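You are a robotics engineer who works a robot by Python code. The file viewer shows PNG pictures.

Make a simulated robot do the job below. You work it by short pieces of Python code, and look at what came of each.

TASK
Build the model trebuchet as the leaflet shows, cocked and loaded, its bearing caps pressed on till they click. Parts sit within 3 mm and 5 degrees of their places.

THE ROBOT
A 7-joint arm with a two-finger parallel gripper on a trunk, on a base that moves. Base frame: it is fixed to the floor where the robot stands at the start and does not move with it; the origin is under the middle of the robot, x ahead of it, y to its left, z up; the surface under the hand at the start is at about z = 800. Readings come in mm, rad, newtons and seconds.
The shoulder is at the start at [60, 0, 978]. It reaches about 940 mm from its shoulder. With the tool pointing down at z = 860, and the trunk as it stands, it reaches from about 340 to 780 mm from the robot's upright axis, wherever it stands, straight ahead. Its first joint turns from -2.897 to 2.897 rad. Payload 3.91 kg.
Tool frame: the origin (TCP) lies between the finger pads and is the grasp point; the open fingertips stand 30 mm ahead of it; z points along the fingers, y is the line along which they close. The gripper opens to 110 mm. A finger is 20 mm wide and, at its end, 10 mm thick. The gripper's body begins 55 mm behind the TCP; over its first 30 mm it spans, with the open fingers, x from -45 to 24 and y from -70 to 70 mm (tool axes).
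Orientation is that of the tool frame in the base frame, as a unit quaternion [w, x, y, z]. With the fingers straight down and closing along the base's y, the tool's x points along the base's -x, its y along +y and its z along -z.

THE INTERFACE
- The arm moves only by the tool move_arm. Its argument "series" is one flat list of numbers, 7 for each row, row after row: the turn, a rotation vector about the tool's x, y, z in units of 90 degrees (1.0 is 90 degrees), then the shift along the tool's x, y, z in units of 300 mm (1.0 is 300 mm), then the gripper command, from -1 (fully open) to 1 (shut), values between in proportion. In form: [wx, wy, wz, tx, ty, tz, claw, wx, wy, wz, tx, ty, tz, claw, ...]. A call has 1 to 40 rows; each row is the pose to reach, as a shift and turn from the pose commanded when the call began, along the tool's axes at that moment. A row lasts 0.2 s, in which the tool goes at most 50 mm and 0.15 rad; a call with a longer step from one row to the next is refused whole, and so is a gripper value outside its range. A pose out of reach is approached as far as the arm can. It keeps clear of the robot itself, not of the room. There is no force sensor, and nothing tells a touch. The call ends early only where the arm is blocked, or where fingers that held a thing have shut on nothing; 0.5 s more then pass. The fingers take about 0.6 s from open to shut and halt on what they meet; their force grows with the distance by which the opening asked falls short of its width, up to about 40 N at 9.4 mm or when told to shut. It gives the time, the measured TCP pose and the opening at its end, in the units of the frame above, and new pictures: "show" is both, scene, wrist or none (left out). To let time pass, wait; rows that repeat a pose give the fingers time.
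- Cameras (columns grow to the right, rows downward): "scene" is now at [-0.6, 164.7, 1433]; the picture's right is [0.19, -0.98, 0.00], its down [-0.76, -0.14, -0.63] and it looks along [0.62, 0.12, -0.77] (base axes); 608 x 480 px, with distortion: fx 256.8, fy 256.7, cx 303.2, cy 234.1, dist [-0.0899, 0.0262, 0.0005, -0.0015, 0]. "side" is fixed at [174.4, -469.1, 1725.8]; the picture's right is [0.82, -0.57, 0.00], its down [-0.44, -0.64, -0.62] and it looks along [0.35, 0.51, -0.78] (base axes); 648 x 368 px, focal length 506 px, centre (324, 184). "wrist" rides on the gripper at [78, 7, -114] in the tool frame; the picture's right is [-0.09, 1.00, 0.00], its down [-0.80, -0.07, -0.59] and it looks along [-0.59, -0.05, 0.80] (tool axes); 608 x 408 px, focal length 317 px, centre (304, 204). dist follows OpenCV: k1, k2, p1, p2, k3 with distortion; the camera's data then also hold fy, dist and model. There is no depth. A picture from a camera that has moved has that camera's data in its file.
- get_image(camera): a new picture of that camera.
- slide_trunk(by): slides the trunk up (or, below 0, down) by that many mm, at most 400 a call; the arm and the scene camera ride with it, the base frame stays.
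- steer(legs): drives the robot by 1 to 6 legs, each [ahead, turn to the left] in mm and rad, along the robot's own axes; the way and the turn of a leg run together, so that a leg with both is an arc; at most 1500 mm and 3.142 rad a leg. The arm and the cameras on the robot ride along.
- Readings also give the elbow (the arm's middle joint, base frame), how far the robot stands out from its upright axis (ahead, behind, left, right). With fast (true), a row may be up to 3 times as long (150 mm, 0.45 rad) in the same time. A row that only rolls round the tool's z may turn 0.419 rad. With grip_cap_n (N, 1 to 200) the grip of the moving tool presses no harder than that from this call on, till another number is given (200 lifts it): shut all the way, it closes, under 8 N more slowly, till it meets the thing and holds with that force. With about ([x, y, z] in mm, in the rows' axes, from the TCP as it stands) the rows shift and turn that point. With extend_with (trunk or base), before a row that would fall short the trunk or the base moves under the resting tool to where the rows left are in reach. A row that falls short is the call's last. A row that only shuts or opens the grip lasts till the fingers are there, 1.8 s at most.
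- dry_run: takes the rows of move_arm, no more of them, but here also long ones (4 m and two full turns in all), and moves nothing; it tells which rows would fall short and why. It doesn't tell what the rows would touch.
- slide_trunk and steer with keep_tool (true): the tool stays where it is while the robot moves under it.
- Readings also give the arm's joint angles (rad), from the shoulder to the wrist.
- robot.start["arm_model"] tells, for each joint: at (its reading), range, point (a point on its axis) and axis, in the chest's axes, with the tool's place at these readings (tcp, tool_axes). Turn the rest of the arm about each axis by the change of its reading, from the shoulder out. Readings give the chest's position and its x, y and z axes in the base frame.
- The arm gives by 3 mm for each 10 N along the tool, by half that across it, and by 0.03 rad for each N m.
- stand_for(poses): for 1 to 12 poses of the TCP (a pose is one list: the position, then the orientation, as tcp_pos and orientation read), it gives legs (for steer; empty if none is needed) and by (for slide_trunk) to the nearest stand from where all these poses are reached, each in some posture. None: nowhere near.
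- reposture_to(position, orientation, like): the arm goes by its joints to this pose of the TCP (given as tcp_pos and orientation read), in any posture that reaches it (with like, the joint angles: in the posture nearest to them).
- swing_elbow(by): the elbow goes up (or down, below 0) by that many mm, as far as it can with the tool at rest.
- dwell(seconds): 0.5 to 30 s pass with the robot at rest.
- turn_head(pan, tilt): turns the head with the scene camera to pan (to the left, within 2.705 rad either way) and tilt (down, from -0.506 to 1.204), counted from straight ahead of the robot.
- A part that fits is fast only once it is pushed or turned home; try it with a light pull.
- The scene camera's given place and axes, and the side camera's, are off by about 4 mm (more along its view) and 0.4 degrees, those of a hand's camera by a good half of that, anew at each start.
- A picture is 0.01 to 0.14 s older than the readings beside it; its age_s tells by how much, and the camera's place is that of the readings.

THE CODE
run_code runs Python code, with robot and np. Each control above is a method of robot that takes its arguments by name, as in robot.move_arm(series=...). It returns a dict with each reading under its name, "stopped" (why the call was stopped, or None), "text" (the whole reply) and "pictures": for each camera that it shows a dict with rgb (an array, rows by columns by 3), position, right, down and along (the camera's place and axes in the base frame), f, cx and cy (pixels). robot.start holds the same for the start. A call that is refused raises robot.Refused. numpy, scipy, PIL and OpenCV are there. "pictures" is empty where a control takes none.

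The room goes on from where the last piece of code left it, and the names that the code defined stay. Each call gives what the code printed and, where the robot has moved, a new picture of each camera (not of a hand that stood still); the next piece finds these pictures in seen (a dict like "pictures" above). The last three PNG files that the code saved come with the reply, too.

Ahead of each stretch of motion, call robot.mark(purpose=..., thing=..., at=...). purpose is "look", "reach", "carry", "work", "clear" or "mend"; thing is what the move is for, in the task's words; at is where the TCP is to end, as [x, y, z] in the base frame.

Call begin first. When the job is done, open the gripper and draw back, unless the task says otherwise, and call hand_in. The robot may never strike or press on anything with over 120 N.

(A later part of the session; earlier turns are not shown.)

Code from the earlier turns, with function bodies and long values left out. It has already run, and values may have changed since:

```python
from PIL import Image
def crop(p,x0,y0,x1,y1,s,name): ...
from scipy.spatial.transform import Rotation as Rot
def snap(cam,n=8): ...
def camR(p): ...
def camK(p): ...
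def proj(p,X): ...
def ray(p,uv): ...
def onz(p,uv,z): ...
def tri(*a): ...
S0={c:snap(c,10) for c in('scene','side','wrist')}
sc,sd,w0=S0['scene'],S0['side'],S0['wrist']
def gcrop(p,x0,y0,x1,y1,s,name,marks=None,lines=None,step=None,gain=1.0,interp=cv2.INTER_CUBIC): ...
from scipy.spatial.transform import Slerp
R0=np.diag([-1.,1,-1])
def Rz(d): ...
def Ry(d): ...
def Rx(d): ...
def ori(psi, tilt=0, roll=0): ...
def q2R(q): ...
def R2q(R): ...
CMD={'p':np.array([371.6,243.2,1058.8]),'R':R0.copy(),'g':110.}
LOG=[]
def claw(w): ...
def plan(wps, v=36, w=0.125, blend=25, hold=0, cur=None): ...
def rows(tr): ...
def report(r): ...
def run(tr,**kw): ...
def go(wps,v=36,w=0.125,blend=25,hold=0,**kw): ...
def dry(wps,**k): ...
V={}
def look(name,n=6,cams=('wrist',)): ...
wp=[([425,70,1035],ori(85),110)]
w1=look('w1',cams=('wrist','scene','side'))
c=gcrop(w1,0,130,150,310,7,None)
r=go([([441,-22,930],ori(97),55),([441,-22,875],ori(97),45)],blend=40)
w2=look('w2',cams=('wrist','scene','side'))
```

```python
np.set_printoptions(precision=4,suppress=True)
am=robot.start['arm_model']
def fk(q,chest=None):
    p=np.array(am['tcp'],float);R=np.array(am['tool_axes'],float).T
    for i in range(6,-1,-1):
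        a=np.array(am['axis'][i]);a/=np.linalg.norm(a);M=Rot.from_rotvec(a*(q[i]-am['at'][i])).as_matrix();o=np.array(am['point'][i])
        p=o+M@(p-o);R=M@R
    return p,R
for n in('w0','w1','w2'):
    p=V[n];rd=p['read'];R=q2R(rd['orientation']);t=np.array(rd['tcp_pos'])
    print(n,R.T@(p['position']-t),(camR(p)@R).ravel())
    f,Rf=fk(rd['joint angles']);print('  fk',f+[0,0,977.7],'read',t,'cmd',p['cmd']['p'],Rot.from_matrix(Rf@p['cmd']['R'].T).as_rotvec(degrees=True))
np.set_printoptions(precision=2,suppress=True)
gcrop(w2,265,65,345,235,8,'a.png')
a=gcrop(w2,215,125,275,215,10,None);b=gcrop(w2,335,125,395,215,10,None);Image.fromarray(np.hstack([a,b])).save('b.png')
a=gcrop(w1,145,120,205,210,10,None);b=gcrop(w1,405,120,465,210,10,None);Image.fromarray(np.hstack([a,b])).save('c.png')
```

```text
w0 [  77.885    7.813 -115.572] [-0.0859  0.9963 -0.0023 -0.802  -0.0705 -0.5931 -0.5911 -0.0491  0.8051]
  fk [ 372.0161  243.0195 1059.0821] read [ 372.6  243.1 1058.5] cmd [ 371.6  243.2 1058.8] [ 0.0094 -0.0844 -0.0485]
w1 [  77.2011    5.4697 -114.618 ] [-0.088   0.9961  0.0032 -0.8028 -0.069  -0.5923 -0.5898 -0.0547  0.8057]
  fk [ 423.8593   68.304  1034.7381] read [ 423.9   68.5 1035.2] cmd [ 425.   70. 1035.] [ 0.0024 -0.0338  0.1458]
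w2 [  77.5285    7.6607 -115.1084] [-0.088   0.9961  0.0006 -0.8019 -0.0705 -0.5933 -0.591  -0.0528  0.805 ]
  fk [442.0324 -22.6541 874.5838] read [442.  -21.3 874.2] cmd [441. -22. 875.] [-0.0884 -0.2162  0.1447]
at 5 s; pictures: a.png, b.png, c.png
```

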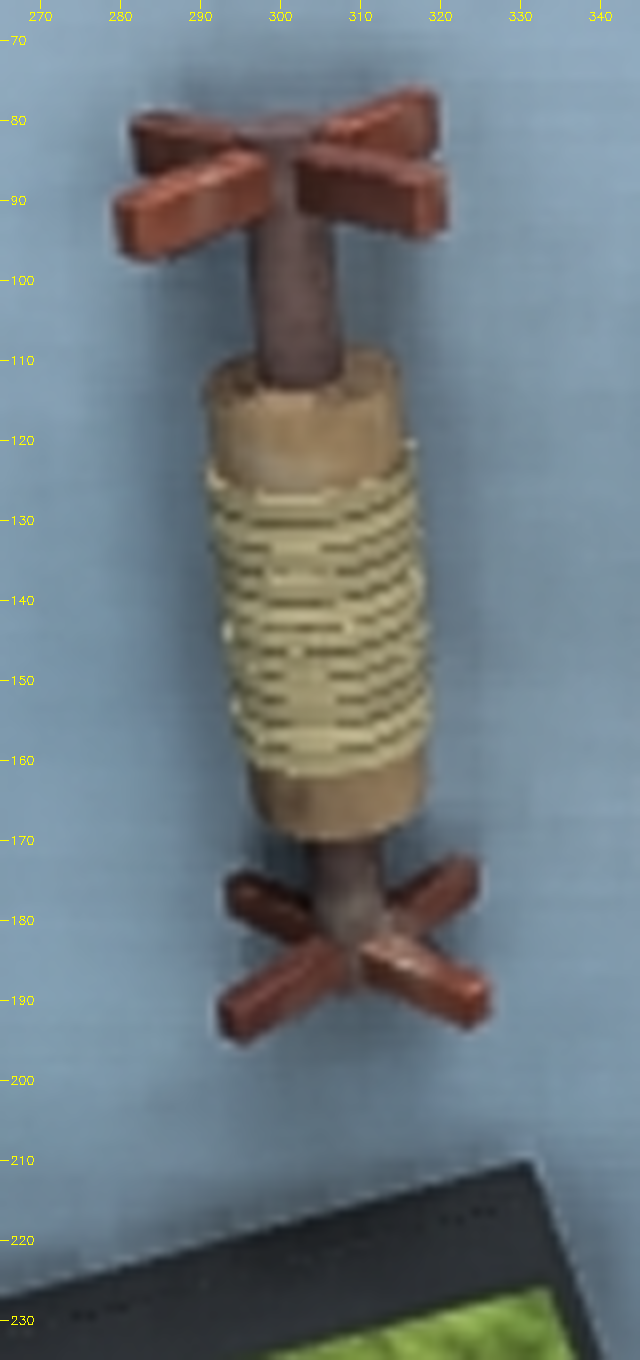

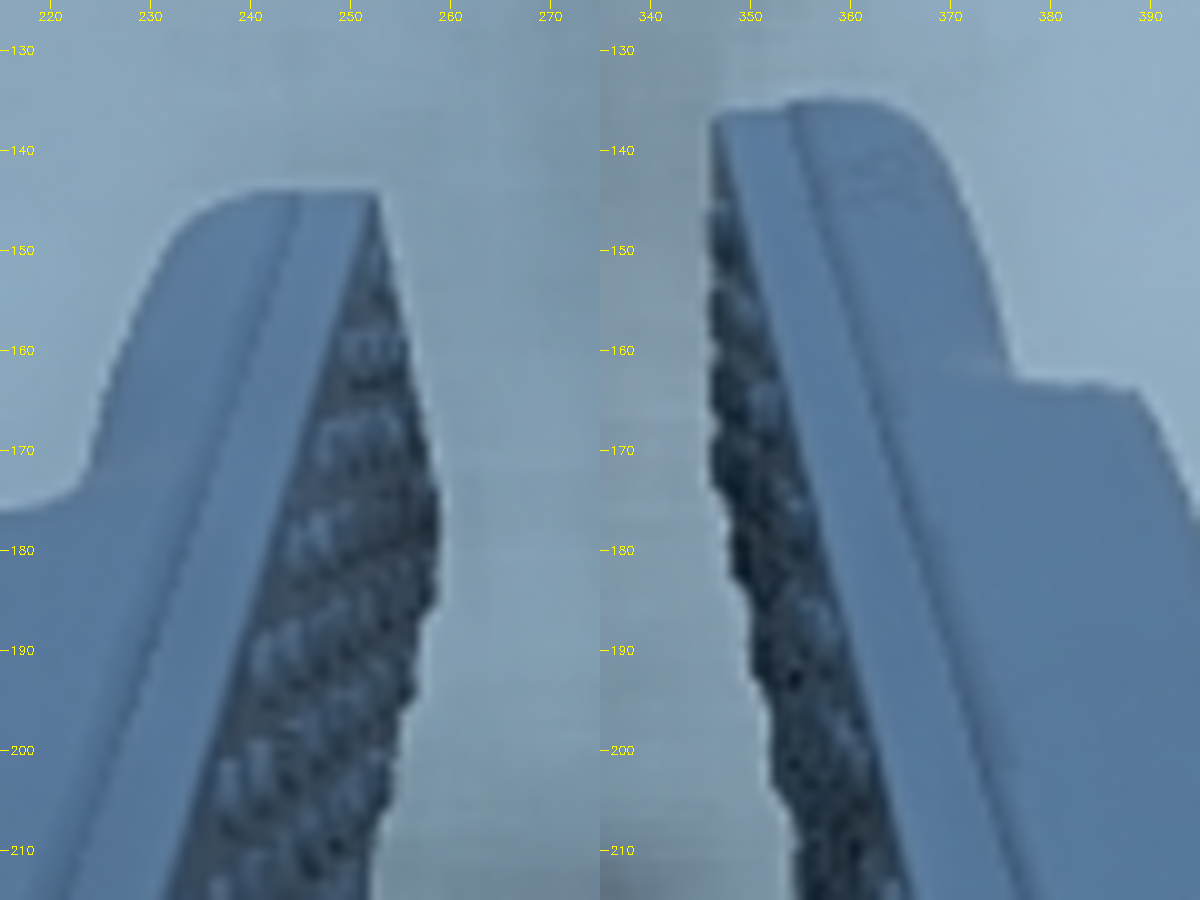

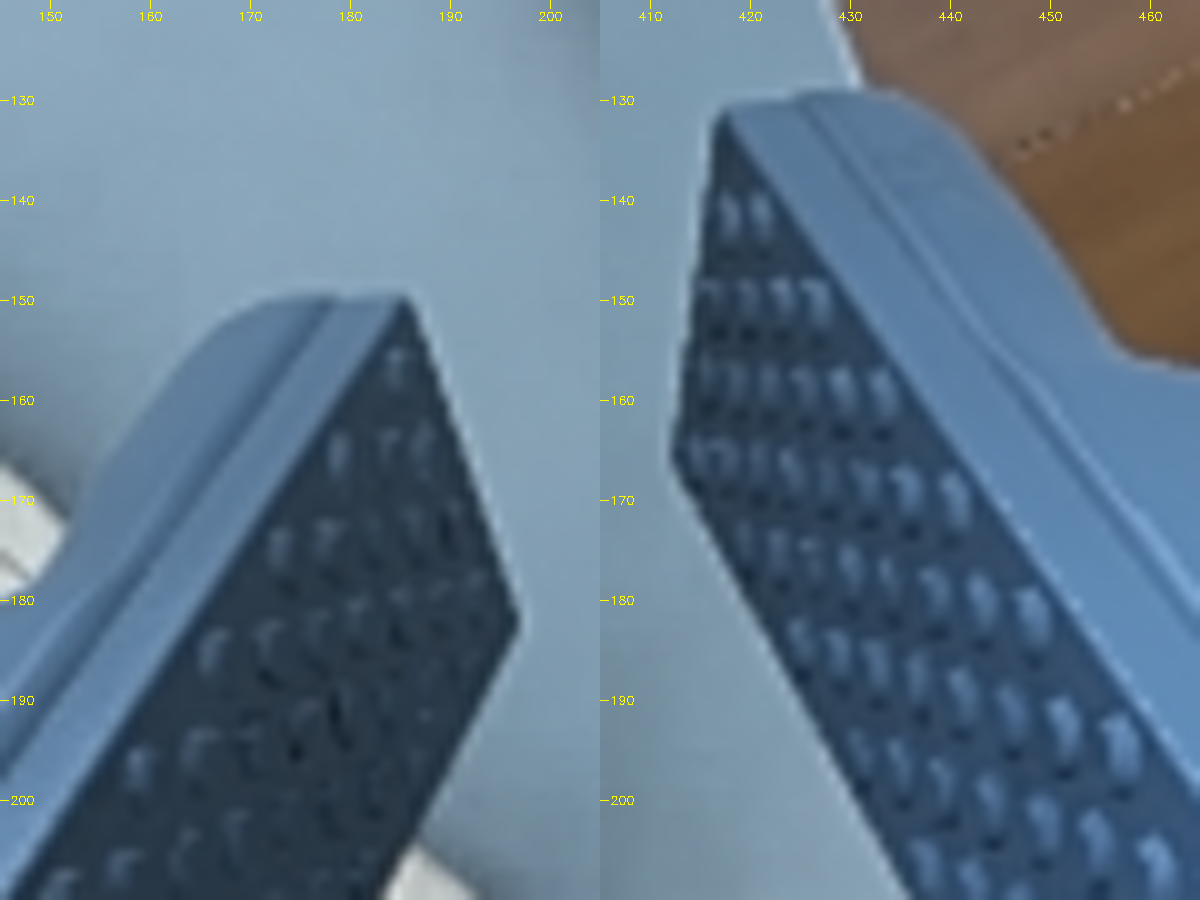

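```python
from scipy.ndimage import map_coordinates
CT0=np.array([77.6,7.0,-114.6]); CR0=Rot.from_matrix(np.array([[-0.0873,0.9962,0.0003],[-0.8022,-0.0700,-0.5929],[-0.5906,-0.0520,0.8053]])).as_matrix()
PR={};PX={}   # priors and values
def par(name,val,sig):
    val=np.atleast_1d(np.array(val,float));PR[name]=(val.copy(),np.ones(len(val))*sig);PX[name]=val.copy()
def rv(d): return Rot.from_rotvec(np.radians(d)).as_matrix()
def handest(p):
    rd=p['read'];R1=q2R(rd['orientation']);t1=np.array(rd['tcp_pos'])
    t2,R2=fk(rd['joint angles']);t2=t2+[0,0,rd['chest position'][2]]
    R3=camR(p).T@CR0
    R=Rot.from_matrix([R1,R2,R3]).mean().as_matrix();t3=p['position']-R@CT0
    return (t1+t2+t3)/3,R
def addview(n):
    p=V[n];p['name']=n
    if p['cam']=='wrist':
        p['ht'],p['hR']=handest(p);par('h_'+n,np.zeros(6),np.array([.35]*3+[.07]*3))
def hand(n,x=None):
    x=x or PX;p=V[n];d=x['h_'+n];return p['ht']+d[:3],rv(d[3:])@p['hR']
def cam(n,x=None):
    x=x or PX;p=V[n];q={k:p[k] for k in('f','cx','cy','fy','dist','rgb','rgbf') if k in p}
    if p['cam']=='wrist':
        t,R=hand(n,x);m=x['mount'];q['position']=t+R@(CT0+m[:3]);M=CR0@rv(m[3:]).T@R.T
    else:
        m=x[p['cam']];b=V['w0_'+p['cam']];q['position']=b['position']+m[:3];M=camR(b)@rv(m[3:]).T
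        if p['cam']=='scene': q['position']=q['position']+[0,0,p['read']['chest position'][2]-977.7]
    q['right'],q['down'],q['along']=M;q['M']=M;return q
def pj(q,X):
    c=(np.atleast_2d(X)-q['position'])@q['M'].T;n=c[:,:2]/c[:,2:]
    if 'dist' in q:
        k=q['dist'];r2=(n**2).sum(1);a,b=n.T;f=1+k[0]*r2+k[1]*r2*r2
        n=np.c_[a*f+2*k[2]*a*b+k[3]*(r2+2*a*a),b*f+k[2]*(r2+2*b*b)+2*k[3]*a*b]
    return n*[q['f'],q.get('fy',q['f'])]+[q['cx'],q['cy']]
par('mount',np.zeros(6),np.array([2.5]*3+[.25]*3));par('side',np.zeros(6),np.array([5]*3+[.4]*3));par('scene',np.zeros(6),np.array([5]*3+[.4]*3))
for n in V: addview(n)
OBS={}
def ob(n,key,fn,uv,sig=.4): OBS[(n,key)]=('p',fn,np.array(uv,float),sig)
def pt(name,*a,sig=.4):
    if name not in PX:
        X,_=tri(*[(cam(n),uv) for n,uv in a]);par(name,X,50)
    for n,uv in a: ob(n,name,lambda x,name=name:x[name],uv,sig)
def findedge(img,a,b,t0=.1,t1=.9,sr=2.5,k=None,col=None):
    d=b-a;L=np.linalg.norm(d);d=d/L;nr=np.array([-d[1],d[0]]);k=k or int(np.clip(L*(t1-t0)/6,2,8));out=[]
    o=np.arange(-sr-1,sr+1.01,.1)
    for i in range(k):
        ts=np.linspace(t0+(t1-t0)*i/k,t0+(t1-t0)*(i+1)/k,12);c=a+np.outer(ts*L,d)
        if c.min()<4 or c[:,0].max()>img.shape[1]-4 or c[:,1].max()>img.shape[0]-4: continue
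        G=c[:,None,:]+o[None,:,None]*nr-.5
        pr=np.stack([map_coordinates(img[...,j],[G[...,1],G[...,0]],order=1).mean(0) for j in range(3)],1)
        g=pr[20:]-pr[:-20];g=np.linalg.norm(g,axis=1) if col is None else np.abs(g@np.array(col))
        j=g.argmax()
        if j in(0,len(g)-1) or g[j]<8: continue
        lo=hi=j
        while lo>0 and g[lo-1]>.7*g[j]: lo-=1
        while hi<len(g)-1 and g[hi+1]>.7*g[j]: hi+=1
        w=g[lo:hi+1]-.7*g[j];out.append(c.mean(0)+nr*(o[10:-10][lo:hi+1]@w/w.sum()))
    return np.array(out)
def edge(n,key,fn,t0=.1,t1=.9,sr=2.5,sig=.3,col=None,k=None):
    q=cam(n);a,b=pj(q,np.array(fn(PX)));u=findedge(V[n]['rgbf'],a,b,t0,t1,sr,k,col)
    if len(u): OBS[(n,key)]=('e',fn,u,sig)
    else: OBS.pop((n,key),None)
def resid(x,keys):
    C={};out=[]
    for n,key in keys:
        ty,fn,uv,sig=OBS[(n,key)]
        if n not in C: C[n]=cam(n,x)
        u=pj(C[n],np.array(fn(x)))
        if ty=='p': out.append((u-uv).ravel()/sig)
        else:
            d=u[1]-u[0];d/=np.linalg.norm(d);out.append((uv-u[0])@[-d[1],d[0]]/sig)
    return out
class Rec(dict):
    def __getitem__(s,k): s.used.add(k);return dict.__getitem__(s,k)
SD={}
def solve(free=None,it=8,show=2.5):
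    dep={}
    for k in OBS:
        r=Rec(PX);r.used=set();resid(r,[k]);dep[k]=r.used
    names=[n for n in (free or PX) if any(n in d for d in dep.values())];keys=[k for k in OBS if dep[k]&set(names)]
    off=np.r_[0,np.cumsum([len(PX[n]) for n in names])]
    for _ in range(it):
        r0=resid(PX,keys);ro=np.r_[0,np.cumsum([len(a) for a in r0])];r=np.concatenate(r0);J=np.zeros((len(r),off[-1]))
        for i,n in enumerate(names):
            idx=[j for j,k in enumerate(keys) if n in dep[k]]
            for c in range(len(PX[n])):
                x=dict(PX);x[n]=PX[n].copy();x[n][c]+=1e-4
                for j,a in zip(idx,resid(x,[keys[j] for j in idx])): J[ro[j]:ro[j+1],off[i]+c]=(a-r0[j])/1e-4
        w=1/(1+(r/2.5)**2);ps=np.concatenate([PR[n][1] for n in names]);pe=np.concatenate([PX[n]-PR[n][0] for n in names])
        H=J.T@(J*w[:,None])+np.diag(1/ps**2);d=-np.linalg.solve(H,J.T@(w*r)+pe/ps**2)
        for i,n in enumerate(names): PX[n]=PX[n]+d[off[i]:off[i+1]]
        if np.abs(d).max()<.01: break
    sd=np.sqrt(np.diag(np.linalg.inv(H)))
    for i,n in enumerate(names): SD[n]=sd[off[i]:off[i+1]]
    r0=resid(PX,keys);print('rms',np.sqrt(np.mean(np.concatenate(r0)**2)).round(2))
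    for k,a in zip(keys,r0):
        if np.sqrt(np.mean(a**2))>show: print('  big',k,a*OBS[k][3])
def pp(*ns):
    for n in ns: print(n,PX[n],'+-',SD.get(n))
def T(n,X,x=None):
    t,R=hand(n,x);return t+np.array(X,float)@R.T
# model frame: u along the plate towards the counterweight, v away from the robot, z from the plate's top
par('base',[431.5,197,810,-69.3],20);par('plate',[146.5,66,15],10);par('slot',[-6,106,32.5,6],10)
def B(X,x=None):
    b=(x or PX)['base'];c,s=np.cos(np.radians(b[3])),np.sin(np.radians(b[3]));return b[:3]+np.array(X,float)@np.array([[c,s,0],[-s,c,0],[0,0,1]])
def Bi(X): b=PX['base'];return (np.array(X)-b[:3])@Rz(b[3])
def pc(su,sv,low=0): return lambda x:B([su*x['plate'][0],sv*x['plate'][1],-low*x['plate'][2]],x)
def slc(e,sv,o): return lambda x:B([x['slot'][e],sv*(x['slot'][2]+o*x['slot'][3]),0],x)
par('fing',[10,30,0],np.array([.5,.4,.5]));par('g_w2',43.5,1);par('g_w1',110,.1)
def fc(n,sx,sy): return lambda x:T(n,[sx*x['fing'][0],sy*(x['g_'+n][0]/2+x['fing'][2]),x['fing'][1]],x)
for sx,sy,uv in[(1,-1,(185.6,149.5)),(-1,-1,(197.1,182.4)),(1,1,(416.9,130.5)),(-1,1,(412,165.8))]: ob('w1',f'f{sx}{sy}',fc('w1',sx,sy),uv,.3)
for sx,sy,uv in[(1,-1,(252.7,144)),(1,1,(346.3,136.4))]: ob('w2',f'f{sx}{sy}',fc('w2',sx,sy),uv,.3)
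for n,L in {'w0':[(1,-1,(133.0,121.25)),(1,1,(201.25,202)),(-1,1,(405.5,114.5))],'w1':[(1,-1,(304.7,34)),(1,1,(197.8,106.2))],'w2':[(1,-1,(333.4,225.6))],
  'w0_side':[(1,-1,(285,247.4)),(1,1,(320,206)),(-1,1,(224,152.6)),(-1,-1,(186,187.6))],'w0_scene':[(1,-1,(373.25,266.75)),(1,1,(359.25,232)),(-1,1,(268.5,245)),(-1,-1,(273,283))]}.items():
    for su,sv,uv in L: ob(n,f'pc{su}{sv}',pc(su,sv),uv,.6)
ob('w2','pcl',pc(1,-1,1),(331.2,210),.4)
for n,L in {'w0':[(0,-1,1,(256.7,84.8)),(0,-1,-1,(262.2,94.3)),(0,1,-1,(283.8,133.5)),(0,1,1,(288.5,141.3)),(1,-1,1,(176.2,127.5)),(1,-1,-1,(182.3,135.3)),(1,1,-1,(207.8,169)),(1,1,1,(213.2,175.6))],
 'w1':[(1,-1,1,(300.7,89.2)),(1,-1,-1,(291.2,94.8)),(0,-1,1,(348.7,170.3)),(0,-1,-1,(339.7,174.3)),(1,1,-1,(251.3,119.3)),(1,1,1,(242.7,124.3)),(0,1,-1,(303.7,192.2)),(0,1,1,(296,196))]}.items():
    for e,sv,o,uv in L: ob(n,f'sl{e}{sv}{o}',slc(e,sv,o),uv,.6)
pt('wA',('w0',(72.9,143.5)),('w2',(300.2,85.8)),sig=.5);pt('wB',('w0',(118.4,133.6)),('w2',(309.2,183)),sig=.5)
solve();pp('mount','base','plate','slot','fing','wA','wB','h_w0','h_w1','h_w2','side','scene')
def two(f,g): return lambda x:[f(x),g(x)]
def slotedges(n,sides=(-1,1),t0=.05,t1=.95,ends=(0,1),sr=2):
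    for sv in sides:
        for o in(-1,1): edge(n,f'se{sv}{o}',two(slc(0,sv,o),slc(1,sv,o)),t0,t1,sr)
        for e in ends: edge(n,f'sn{sv}{e}',two(slc(e,sv,-1),slc(e,sv,1)),.2,.8,sr)
for n in('w0','w1','w0_side'): slotedges(n)
GC=(0,1,-1)
edge('w0','pf',two(pc(-1,1),pc(1,1)),.03,.97,col=GC,sig=.5);edge('w0','pl',two(pc(-1,1),pc(-1,-1)),.03,.8,col=GC,sig=.5)
edge('w1','pf',two(pc(1,1),pc(-1,1)),.03,.7,col=GC,sig=.5)
solve();pp('mount','base','plate','slot','fing','wA','wB','h_w0','h_w1','h_w2','side','scene')
```

```text
rms 0.36
mount [-2.79  1.65  3.66  0.13 -0.02  0.13] +- [0.69 0.36 0.91 0.11 0.14 0.08]
base [428.7  197.68 820.24 -69.18] +- [0.43 0.6  1.08 0.13]
plate [141.94  64.82  17.43] +- [0.41 0.28 0.76]
slot [ -7.4  101.97  30.86   5.63] +- [0.46 0.5  0.19 0.17]
fing [ 9.56 29.92  0.7 ] +- [0.1  0.39 0.35]
wA [443.34 -47.67 812.63] +- [0.4  0.57 1.37]
wB [435.86  13.52 812.07] +- [0.42 0.62 1.19]
h_w0 [-0.12 -0.06  0.   -0.02  0.02  0.01] +- [0.33 0.34 0.34 0.07 0.07 0.06]
h_w1 [ 0.15  0.1   0.02  0.01 -0.02 -0.  ] +- [0.31 0.33 0.34 0.07 0.07 0.07]
h_w2 [-0.04 -0.05 -0.04 -0.    0.   -0.01] +- [0.3  0.34 0.34 0.07 0.07 0.07]
side [-1.25  2.46  0.74  0.31  0.16 -0.06] +- [4.14 3.73 4.26 0.2  0.24 0.22]
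scene [ 2.41  0.01  0.89  0.07 -0.15 -0.11] +- [3.45 3.63 3.63 0.28 0.27 0.26]
rms 0.34
mount [-2.81  1.65  3.6   0.13 -0.    0.13] +- [0.64 0.32 0.88 0.1  0.13 0.07]
base [428.74 197.81 820.44 -69.25] +- [0.38 0.46 1.01 0.09]
plate [142.21  64.73  17.5 ] +- [0.31 0.2  0.76]
slot [ -7.39 102.15  30.97   5.78] +- [0.23 0.33 0.08 0.04]
fing [ 9.56 29.92  0.71] +- [0.09 0.39 0.33]
wA [443.33 -47.65 812.59] +- [0.39 0.55 1.27]
wB [435.84  13.55 812.04] +- [0.41 0.59 1.12]
h_w0 [-0.11 -0.04 -0.02 -0.02  0.01  0.01] +- [0.33 0.34 0.32 0.07 0.07 0.06]
h_w1 [ 0.15  0.06  0.02  0.01 -0.03 -0.01] +- [0.3  0.32 0.31 0.06 0.06 0.06]
h_w2 [-0.05 -0.03 -0.02 -0.    0.   -0.01] +- [0.29 0.34 0.34 0.07 0.07 0.07]
side [-0.42  1.55  0.42  0.32  0.2  -0.06] +- [3.76 3.26 3.93 0.19 0.21 0.17]
scene [ 2.12  0.2   1.59  0.09 -0.14 -0.15] +- [3.42 3.62 3.58 0.28 0.27 0.26]
at 5 s; pictures: none, as the robot has not moved
```

```python
def onB(n,uv,ax,val):
    q=cam(n);o=Bi(q['position']);d=ray(q,uv)@Rz(PX['base'][3]);return o+d*(val-o[ax])/d[ax]
def onT(n,uv,ax,val):
    q=cam(n);t,R=hand(n);o=R.T@(q['position']-t);d=R.T@ray(q,uv);return o+d*(val-o[ax])/d[ax]
for nm,uv in dict(nf_l=(289.7,81.3),nf_r=(276.3,88),ff_l=(307.2,116.7),ff_r=(294,122.5),np_l=(320.3,74),np_r=(305.3,82),rest_l=(334,77.3),rest_r=(327.5,80.5)).items(): print(nm,onB('w0',uv,2,0))
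for uv in[(376.5,162),(389,164),(398,188),(420,234),(366,137)]: print('fing',onT('w2',uv,0,10)-[0,43.5/2,0])
gcrop(w1,300,175,375,245,16,'a.png',gain=1.3)
```

```text
nf_l [-40.81 -24.63   0.  ]
nf_r [-24.59 -24.74   0.  ]
ff_l [-40.75  18.64   0.  ]
ff_r [-24.1   18.23   0.  ]
np_l [-73.16 -17.17   0.  ]
np_r [-55.44 -16.73   0.  ]
rest_l [-84.82  -7.81   0.  ]
rest_r [-77.34  -7.81   0.  ]
fing [10.   10.21  2.48]
fing [10.   14.72  0.13]
fing [ 10.    14.24 -17.08]
fing [ 10.    14.9  -41.48]
fing [10.    9.68 26.47]
at 5 s; pictures: a.png
```

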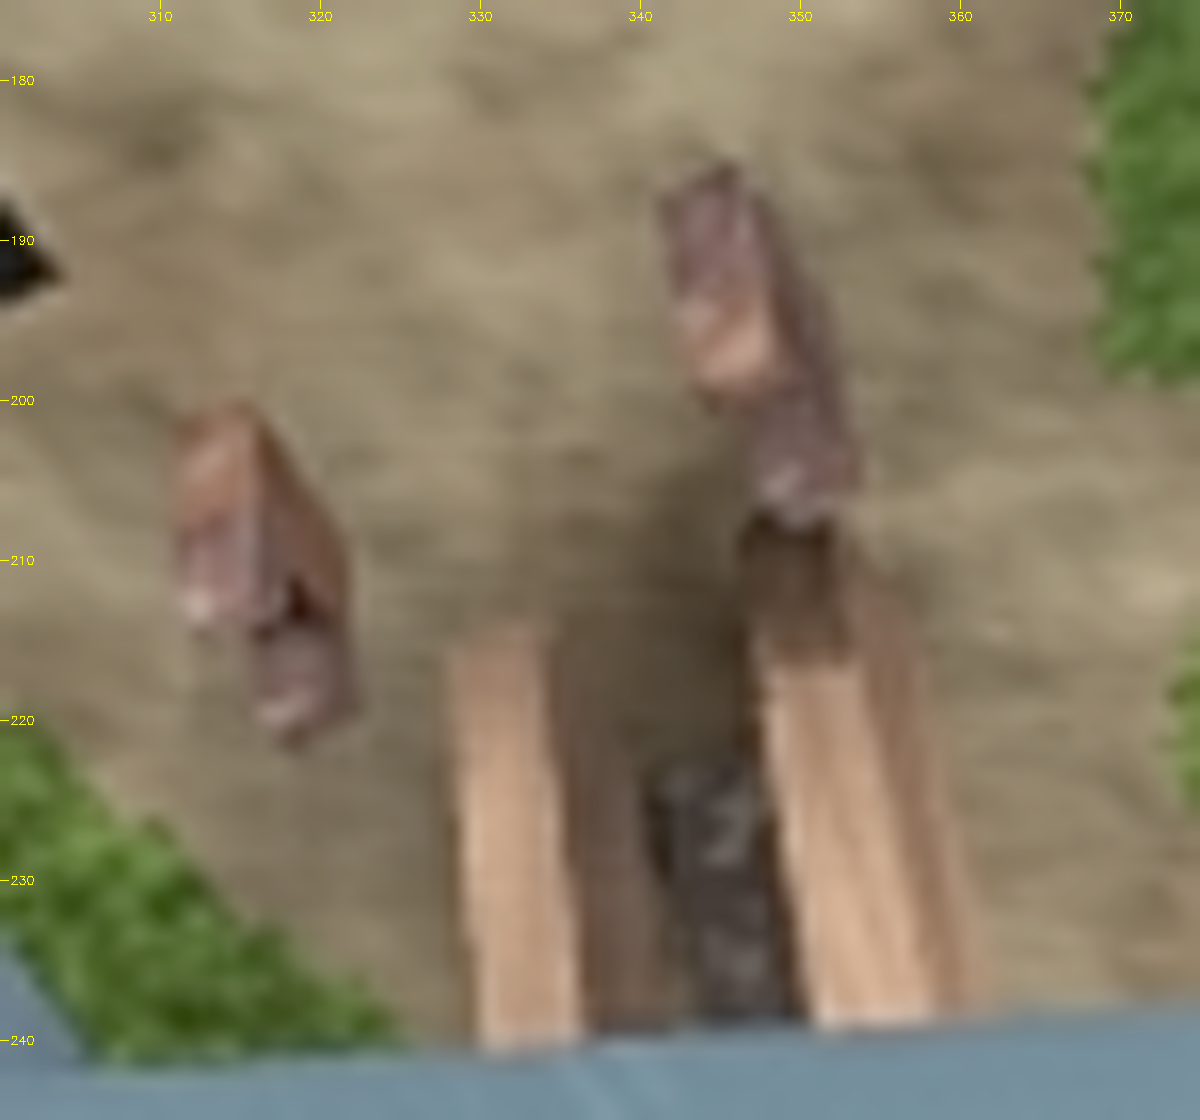

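```python
wc=(PX['wA']+PX['wB'])/2;Rw=ori(97,0,7);g=wc-25.5*Rw[:,2];print(g)
robot.mark(purpose='reach',thing='winch',at=list(g))
r=go([(g-14*Rw[:,2],Rw,28,18),(g,Rw,28,10)],blend=8)
w3=look('w3');addview('w3')
t,R=hand('w3');print('winch in tool',R.T@(wc-t))
gcrop(cam('w3'),220,60,400,250,6,'a.png',marks=[PX['wA'],PX['wB']])
```

```text
[442.67 -16.67 837.62]
t 6.4 tcp [442.9, -16.8, 837.0] err [ 0.23 -0.13 -0.62] rot [-0.14  0.06  0.16] w 27.6 stop None q [-0.077, 0.407, -0.129, 2.157, 0.047, 0.702, -1.777] chest 977.7
winch in tool [-0.26  0.29 24.88]
at 6 s; pictures: scene, wrist, side, a.png
```

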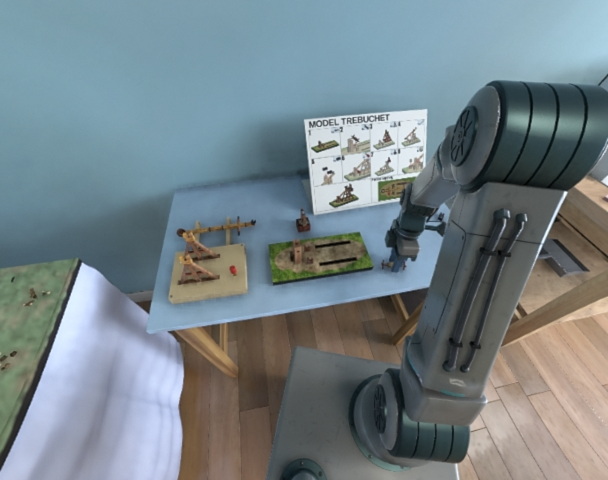

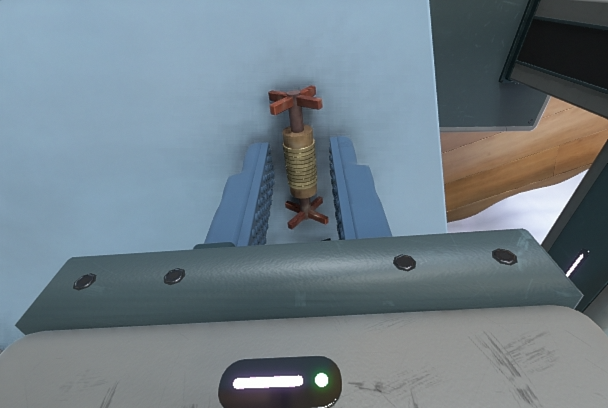

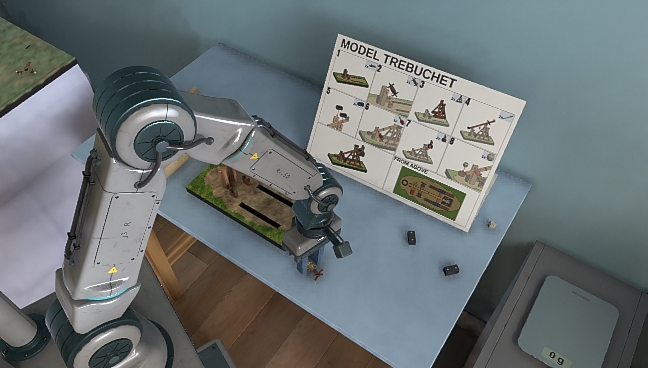

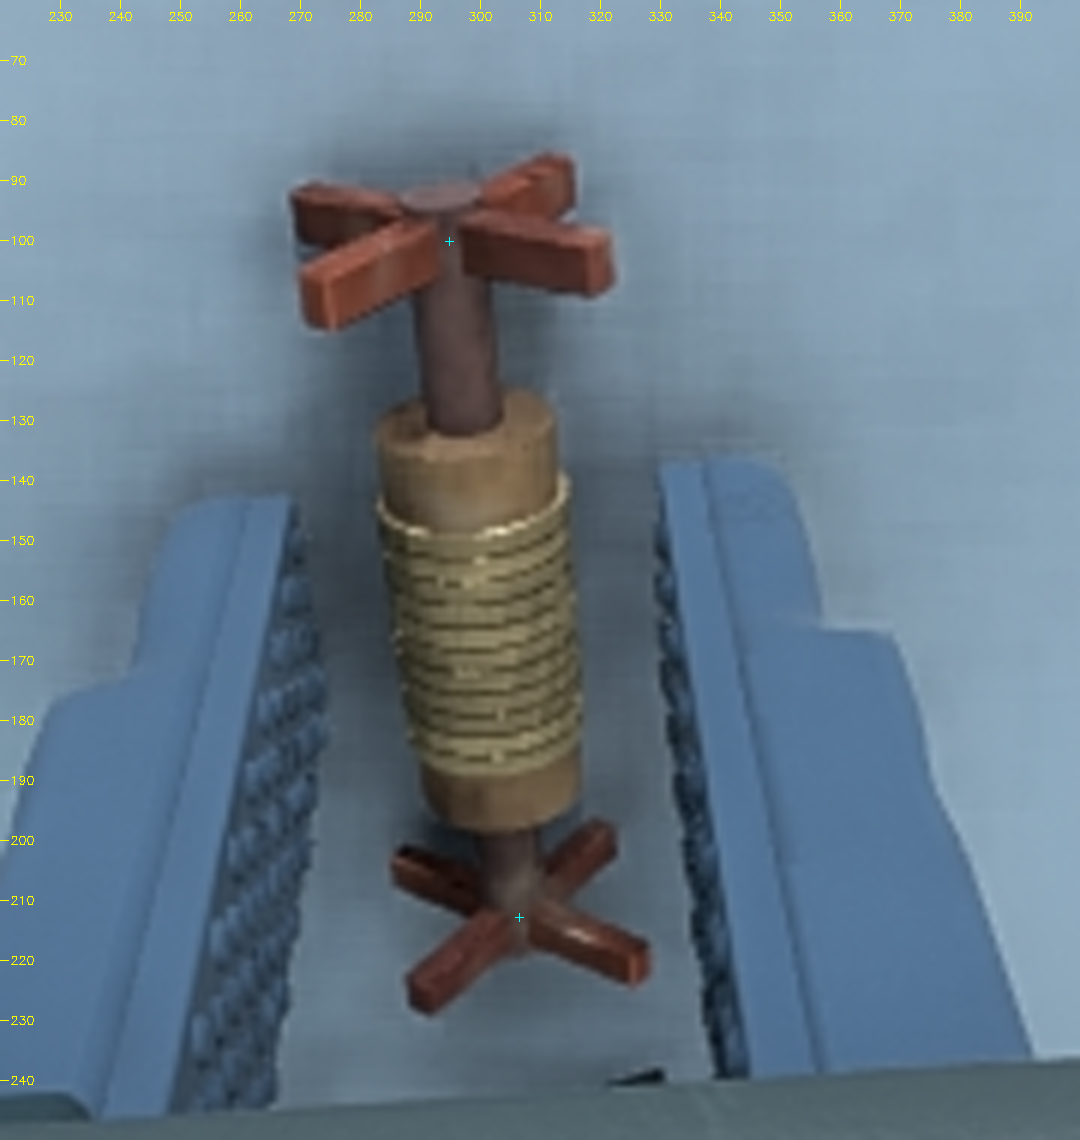

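```python
def grip(w,**kw): return run([(CMD['p'],CMD['R'],w)],**kw)
r=grip(0,grip_cap_n=18)
PSI=PX['base'][3]+90
Rp=ori(PSI,0,7);h=B([-32.6,0,48])-24.9*Rp[:,2]
if 10<r['gripper_width']<17:
    robot.mark(purpose='carry',thing='winch',at=list(h-[0,0,32]))
    r=go([(CMD['p']+[0,0,40],None,0,25),(B([100,-30,95]),ori(70,0,7),0),(B([-20,0,95]),Rp,0),(h,Rp,0,20)],blend=25)
    w4=look('w4',cams=('wrist','side','scene'));addview('w4')
    gcrop(cam('w4'),200,60,440,250,6,'a.png',marks=[slc(0,s,o)(PX) for s in(-1,1) for o in(-1,1)]+[B([-40.8,-24.7,0]),B([-24.5,-24.7,0]),B([-73.2,-17,0]),B([-55.4,-17,0])])
```

```text
t 7.6 tcp [442.6, -16.5, 836.8] err [-0.07  0.17 -0.82] rot [-0.14  0.06  0.16] w 12.8 stop None q [-0.079, 0.407, -0.129, 2.159, 0.047, 0.7, -1.777] chest 977.7
t 11.1 tcp [416.6, 225.9, 893.7] err [-1.67  0.45  0.54] rot [ 0.38 -0.18  0.25] w 12.8 stop None q [-0.646, 0.314, -0.166, 2.084, 0.264, 0.742, -0.072] chest 977.8
at 11 s; pictures: scene, wrist, side, a.png
```

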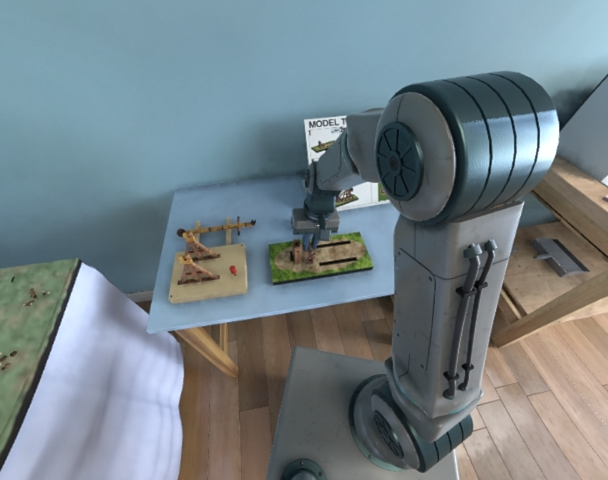

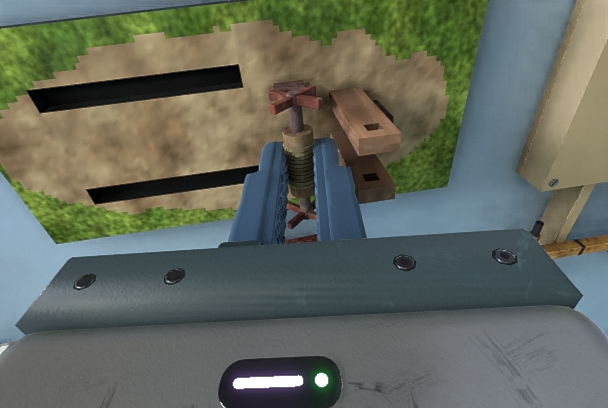

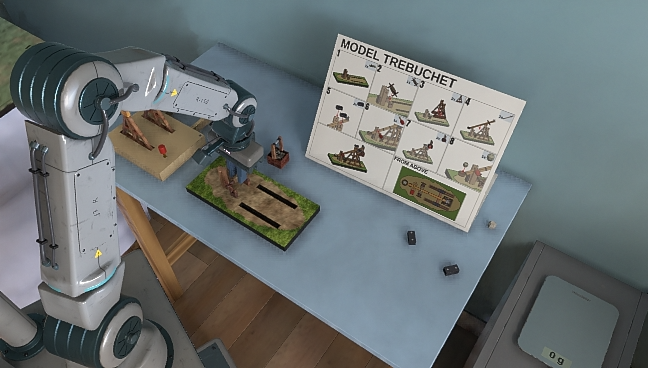

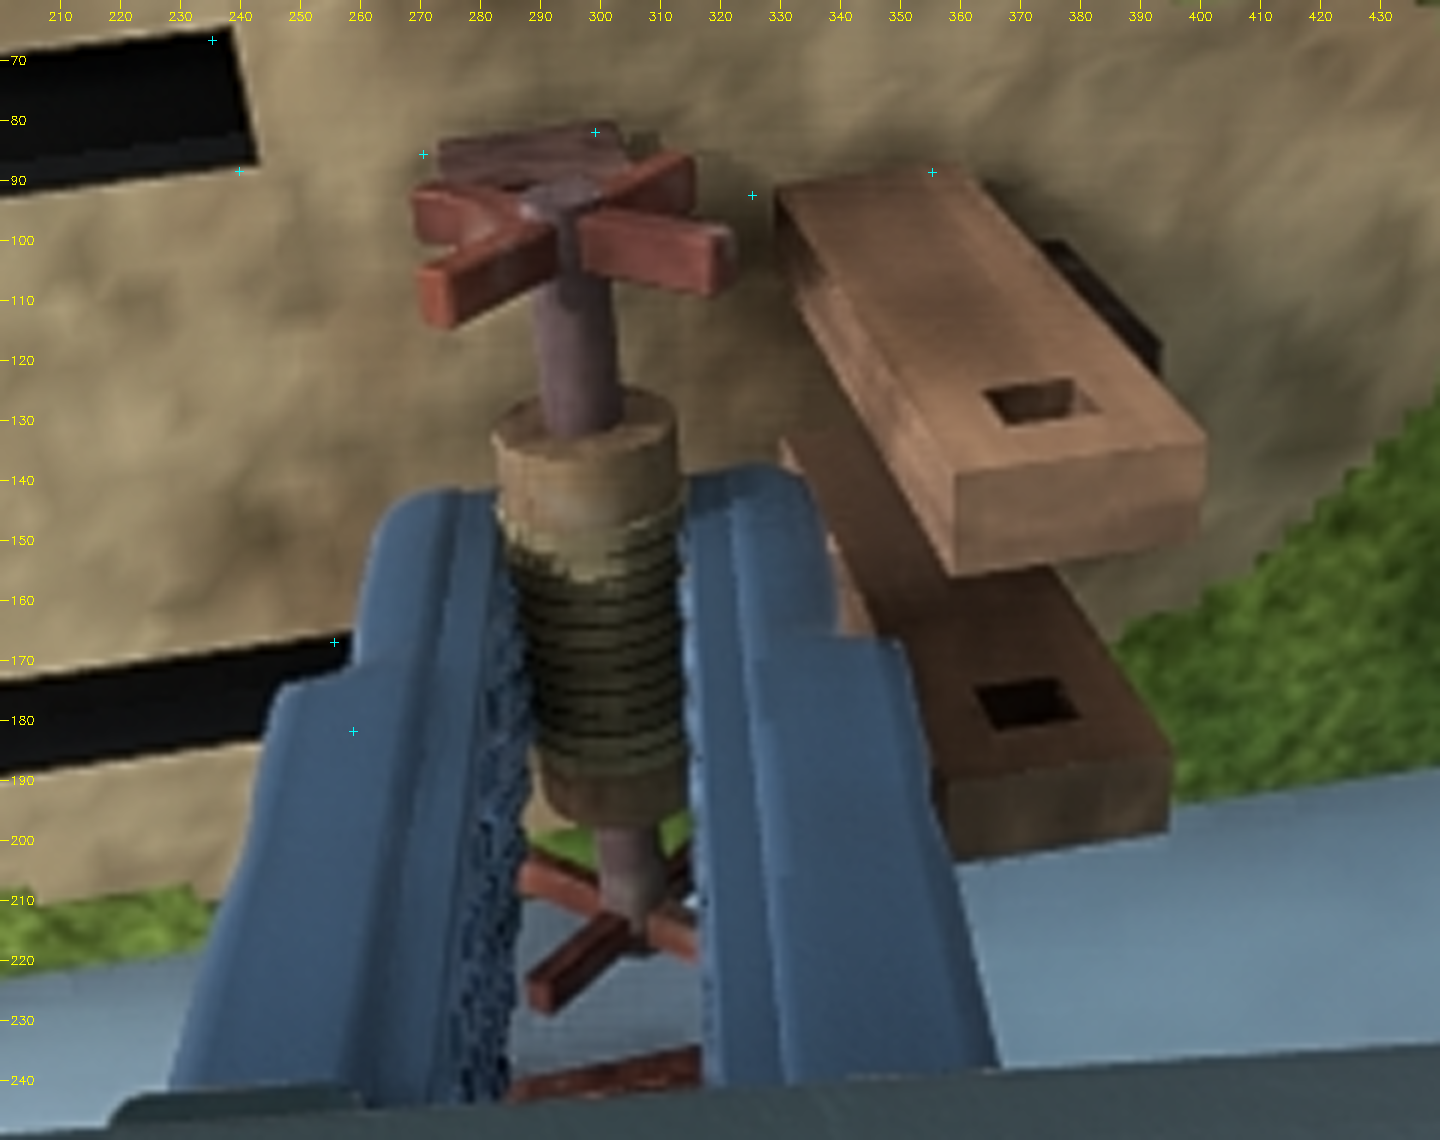

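```python
par('post',[-64.3,8.9,9,17,62],5);par('hole',[52,3.2],8);par('fork',[-32.6,8.2,18.5,24.6,22,3.8,13],4)
def po(su,sv,o,top): return lambda x:B([x['post'][0]+su*x['post'][1],sv*x['post'][3 if o>0 else 2],top*x['post'][4]],x)
def ho(su,sv,o,sz): return lambda x:B([x['post'][0]+su*x['hole'][1],sv*x['post'][3 if o>0 else 2],x['hole'][0]+sz*x['hole'][1]],x)
def fo(su,sv,o,top): return lambda x:B([x['fork'][0]+su*x['fork'][1],sv*x['fork'][3 if o>0 else 2],top*x['fork'][4]],x)
def U(x0,y0,s): return lambda a,b:(x0+a/s,y0+b/s)
u=U(200,60,6)
for a,uv in[((1,-1,1,0),u(775,187)),((-1,-1,1,0),u(962,165)),((1,-1,1,1),u(955,471)),((-1,-1,1,1),u(1209,437)),((1,-1,-1,1),u(950,578)),((-1,-1,-1,1),u(1199,543)),((1,1,-1,0),u(779,438)),((-1,1,-1,1),u(1175,752)),((-1,1,1,1),u(1168,832))]: ob('w4',f'po{a}',po(*a),uv,.4)
for a,uv in[((1,-1,1,-1),u(983,389)),((-1,-1,1,-1),u(1074,378)),((1,-1,1,1),u(1004,424)),((-1,-1,1,1),u(1102,412)),((1,1,-1,-1),u(972,686)),((-1,1,-1,-1),u(1057,676)),((1,1,-1,1),u(995,731)),((-1,1,-1,1),u(1081,719))]: ob('w4',f'ho{a}',ho(*a),uv,.4)
u0=U(245,65,13)
for a,uv in[((1,-1,1,0),u0(784,222)),((-1,-1,1,0),u0(980,118)),((1,-1,-1,1),u0(835,590)),((-1,-1,-1,1),u0(1083,472)),((-1,1,1,1),u0(1220,795))]: ob('w0',f'po{a}',po(*a),uv,.5)
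ob('w0','hn',lambda x:B([x['post'][0],-x['post'][3],x['hole'][0]],x),u0(904,387),.3);ob('w0','hf',lambda x:B([x['post'][0],x['post'][2],x['hole'][0]],x),u0(1049,709),.3)
for a,uv in[((1,-1,1,0),u(437,141)),((-1,-1,1,0),u(612,119))]: ob('w4',f'fo{a}',fo(*a),uv,.4)
for a,uv in[((-1,-1,1,0),(289.7,81.3)),((1,-1,1,0),(276.3,88)),((-1,1,-1,0),(307.2,116.7)),((1,1,-1,0),(294,122.5)),((1,-1,-1,1),u0(424,466)),((-1,-1,-1,1),u0(617,372)),((1,1,1,1),u0(664,924)),((-1,1,1,1),u0(845,836))]: ob('w0',f'fo{a}',fo(*a),uv,.5)
u1=U(300,175,16)
for a,uv in[((1,-1,1,0),u1(735,158)),((1,-1,-1,0),u1(655,197)),((1,1,-1,0),u1(243,396)),((1,1,1,0),u1(172,428)),((-1,1,1,1),u1(287,752))]: ob('w1',f'fo{a}',fo(*a),uv,.5)
ob('w4','s1',slc(0,-1,1),u(233,27),.5);ob('w4','s2',slc(0,-1,-1),u(259,163),.5)
pt('wA',('w3',(294.7,99.6)),sig=.5);pt('wB',('w3',(306.3,212.6)),sig=.5);ob('w3','pcl',pc(1,-1,1),(330.3,238),.5)
solve()
slotedges('w4',(-1,));slotedges('w4',(1,),.15,.95,ends=(1,))
edge('w4','pl',two(pc(-1,1),pc(-1,-1)),.03,.8,col=GC,sig=.5);edge('w4','pf',two(pc(-1,1),pc(1,1)),.02,.13,col=GC,sig=.5);edge('w4','pf2',two(pc(-1,1),pc(1,1)),.6,.97,col=GC,sig=.5)
solve();pp('mount','base','plate','slot','fing','post','hole','fork','h_w0','h_w1','h_w2','h_w3','h_w4')
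t,R=hand('w3');wa=R.T@(PX['wA']-t);wb=R.T@(PX['wB']-t);print(wa,wb)
print(Bi(T('w4',wa)),Bi(T('w4',wb)),hand('w4')[0]-CMD['p'])
print(onB('w0',u0(515,315),1,-24.6),onB('w0',u0(440,350),1,-24.6),onB('w0',u0(752,765),1,18.5),onB('w0',u0(683,797),1,18.5))
gcrop(cam('w4'),10,40,280,230,5,'a.png',gain=2.2)
```

```text
rms 0.45
rms 0.49
mount [-2.59  1.17  3.39 -0.01 -0.06  0.06] +- [0.46 0.23 0.75 0.07 0.08 0.06]
base [428.27 198.66 820.22 -69.21] +- [0.29 0.33 0.76 0.07]
plate [142.45  64.74  18.13] +- [0.25 0.14 0.64]
slot [ -7.54 102.29  30.99   5.93] +- [0.2  0.29 0.06 0.03]
fing [ 9.57 29.81  0.76] +- [0.09 0.39 0.27]
post [-64.86   9.11   9.02  17.03  65.88] +- [0.21 0.07 0.09 0.09 0.27]
hole [56.32  3.48] +- [0.27 0.06]
fork [-32.6    8.32  18.2   25.01  23.09   3.8   13.  ] +- [0.21 0.12 0.25 0.14 0.65 4.   4.  ]
h_w0 [-0.68  0.27  0.06 -0.01  0.08  0.03] +- [0.28 0.3  0.3  0.06 0.06 0.05]
h_w1 [ 0.17  0.3   0.06  0.04 -0.03 -0.01] +- [0.27 0.3  0.3  0.06 0.06 0.06]
h_w2 [-0.05 -0.07 -0.02 -0.    0.   -0.01] +- [0.24 0.27 0.32 0.07 0.07 0.07]
h_w3 [-0.05  0.11  0.09  0.01  0.    0.  ] +- [0.26 0.28 0.32 0.07 0.07 0.07]
h_w4 [ 0.6  -0.62 -0.21  0.01 -0.04 -0.02] +- [0.26 0.26 0.27 0.06 0.06 0.05]
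[30.4   0.16 25.94] [-31.62   0.04  25.92]
[-32.22 -30.33  47.31] [-32.21  31.69  47.76] [-0.33  0.11  0.3 ]
[-35.77 -24.6   20.13] [-29.02 -24.6   19.35] [-35.41  18.5   15.37] [-28.85  18.5   15.38]
at 11 s; pictures: a.png
```

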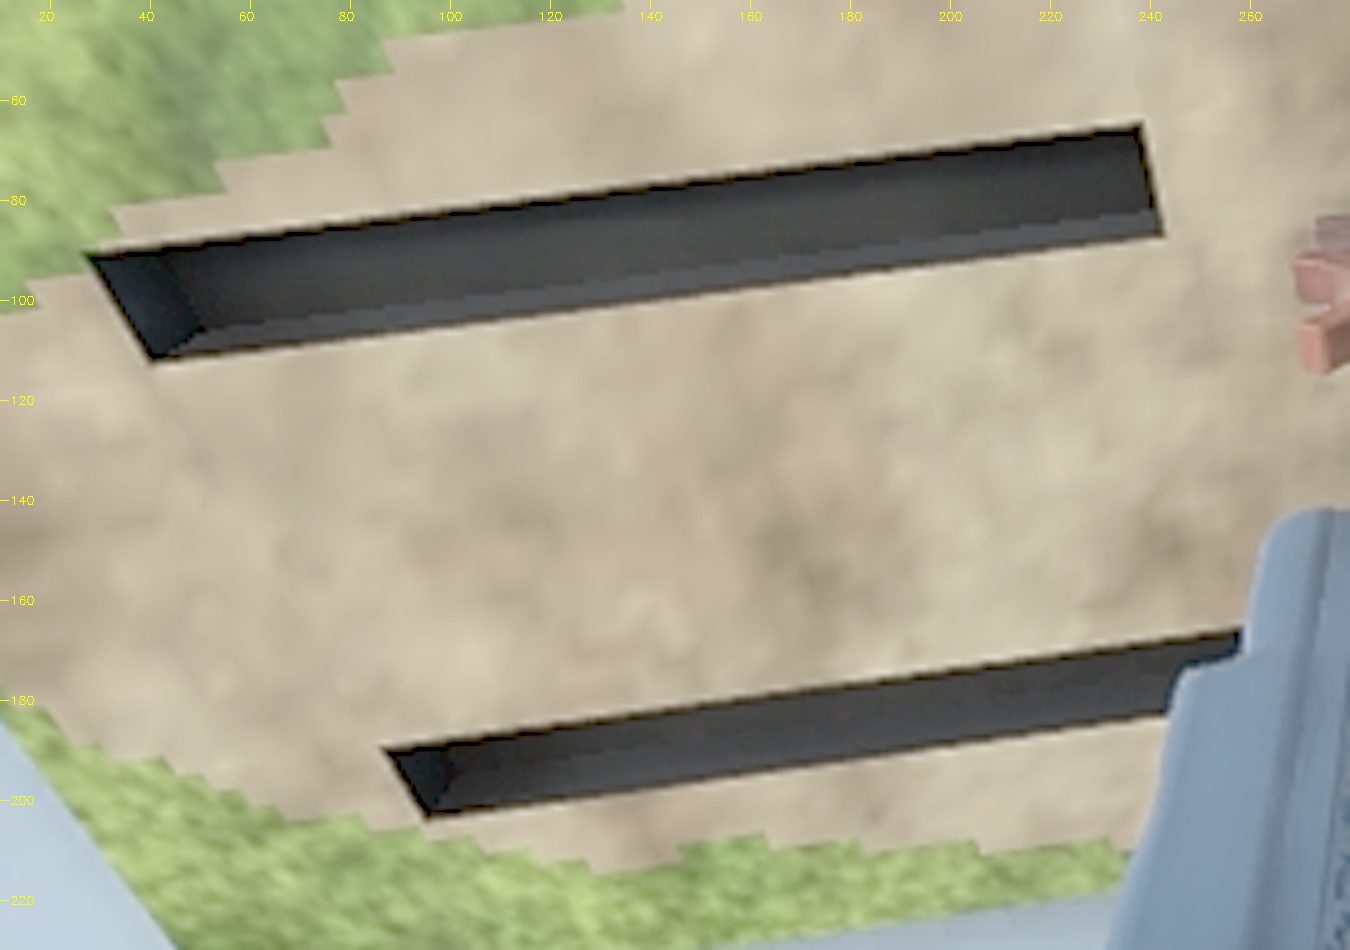

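```python
print(onB('w4',u(510,184),1,-25),onB('w4',(51,105.2),1,-25.06),onB('w4',(238.5,81.5),1,-25.06))
def dB(d): return Rz(PX['base'][3])@np.array(d,float)
g=CMD['p']+dB([-.2,-.7,-28.5])
r=go([(g+[0,0,9],None,0,12),(g,None,0,5)],blend=3)
w5=look('w5');addview('w5')
def locate(n,f):
    PR['h_'+n]=(np.zeros(6),np.array([.5]*3+[.08]*3))
    f(4);solve(['h_'+n],show=99);f(1.8);solve(['h_'+n]);print(n,'h',PX['h_'+n],'hand-cmd',(hand(n)[0]-V[n]['cmd']['p'])@Rz(PX['base'][3]),Rot.from_matrix(hand(n)[1]@V[n]['cmd']['R'].T).as_rotvec(degrees=True)@Rz(PX['base'][3]))
locate('w5',lambda sr:(slotedges('w5',(-1,),ends=(0,),sr=sr),slotedges('w5',(1,),.25,.95,ends=(1,),sr=sr)))
print(Bi(T('w5',wa)),Bi(T('w5',wb)))
gcrop(cam('w5'),240,70,400,250,7,'a.png',marks=T('w5',[wa,wb]),gain=1.3)
```

```text
[-29.91 -25.    15.41] [102.68 -25.06 -12.51] [ -4.52 -25.06 -13.11]
t 12.5 tcp [416.4, 224.7, 865.5] err [-1.14 -0.69  0.84] rot [-0.19 -0.28  0.13] w 12.8 stop None q [-0.637, 0.368, -0.154, 2.107, 0.279, 0.672, -0.089] chest 977.8
rms 0.7
rms 0.7
w5 h [ 0.44  0.24  0.03  0.01 -0.03  0.03] hand-cmd [-0.02 -0.02  0.52] [ 0.22 -0.21  0.14]
[-32.   -30.87  19.1 ] [-31.98  31.15  19.34]
at 12 s; pictures: scene, wrist, side, a.png
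```

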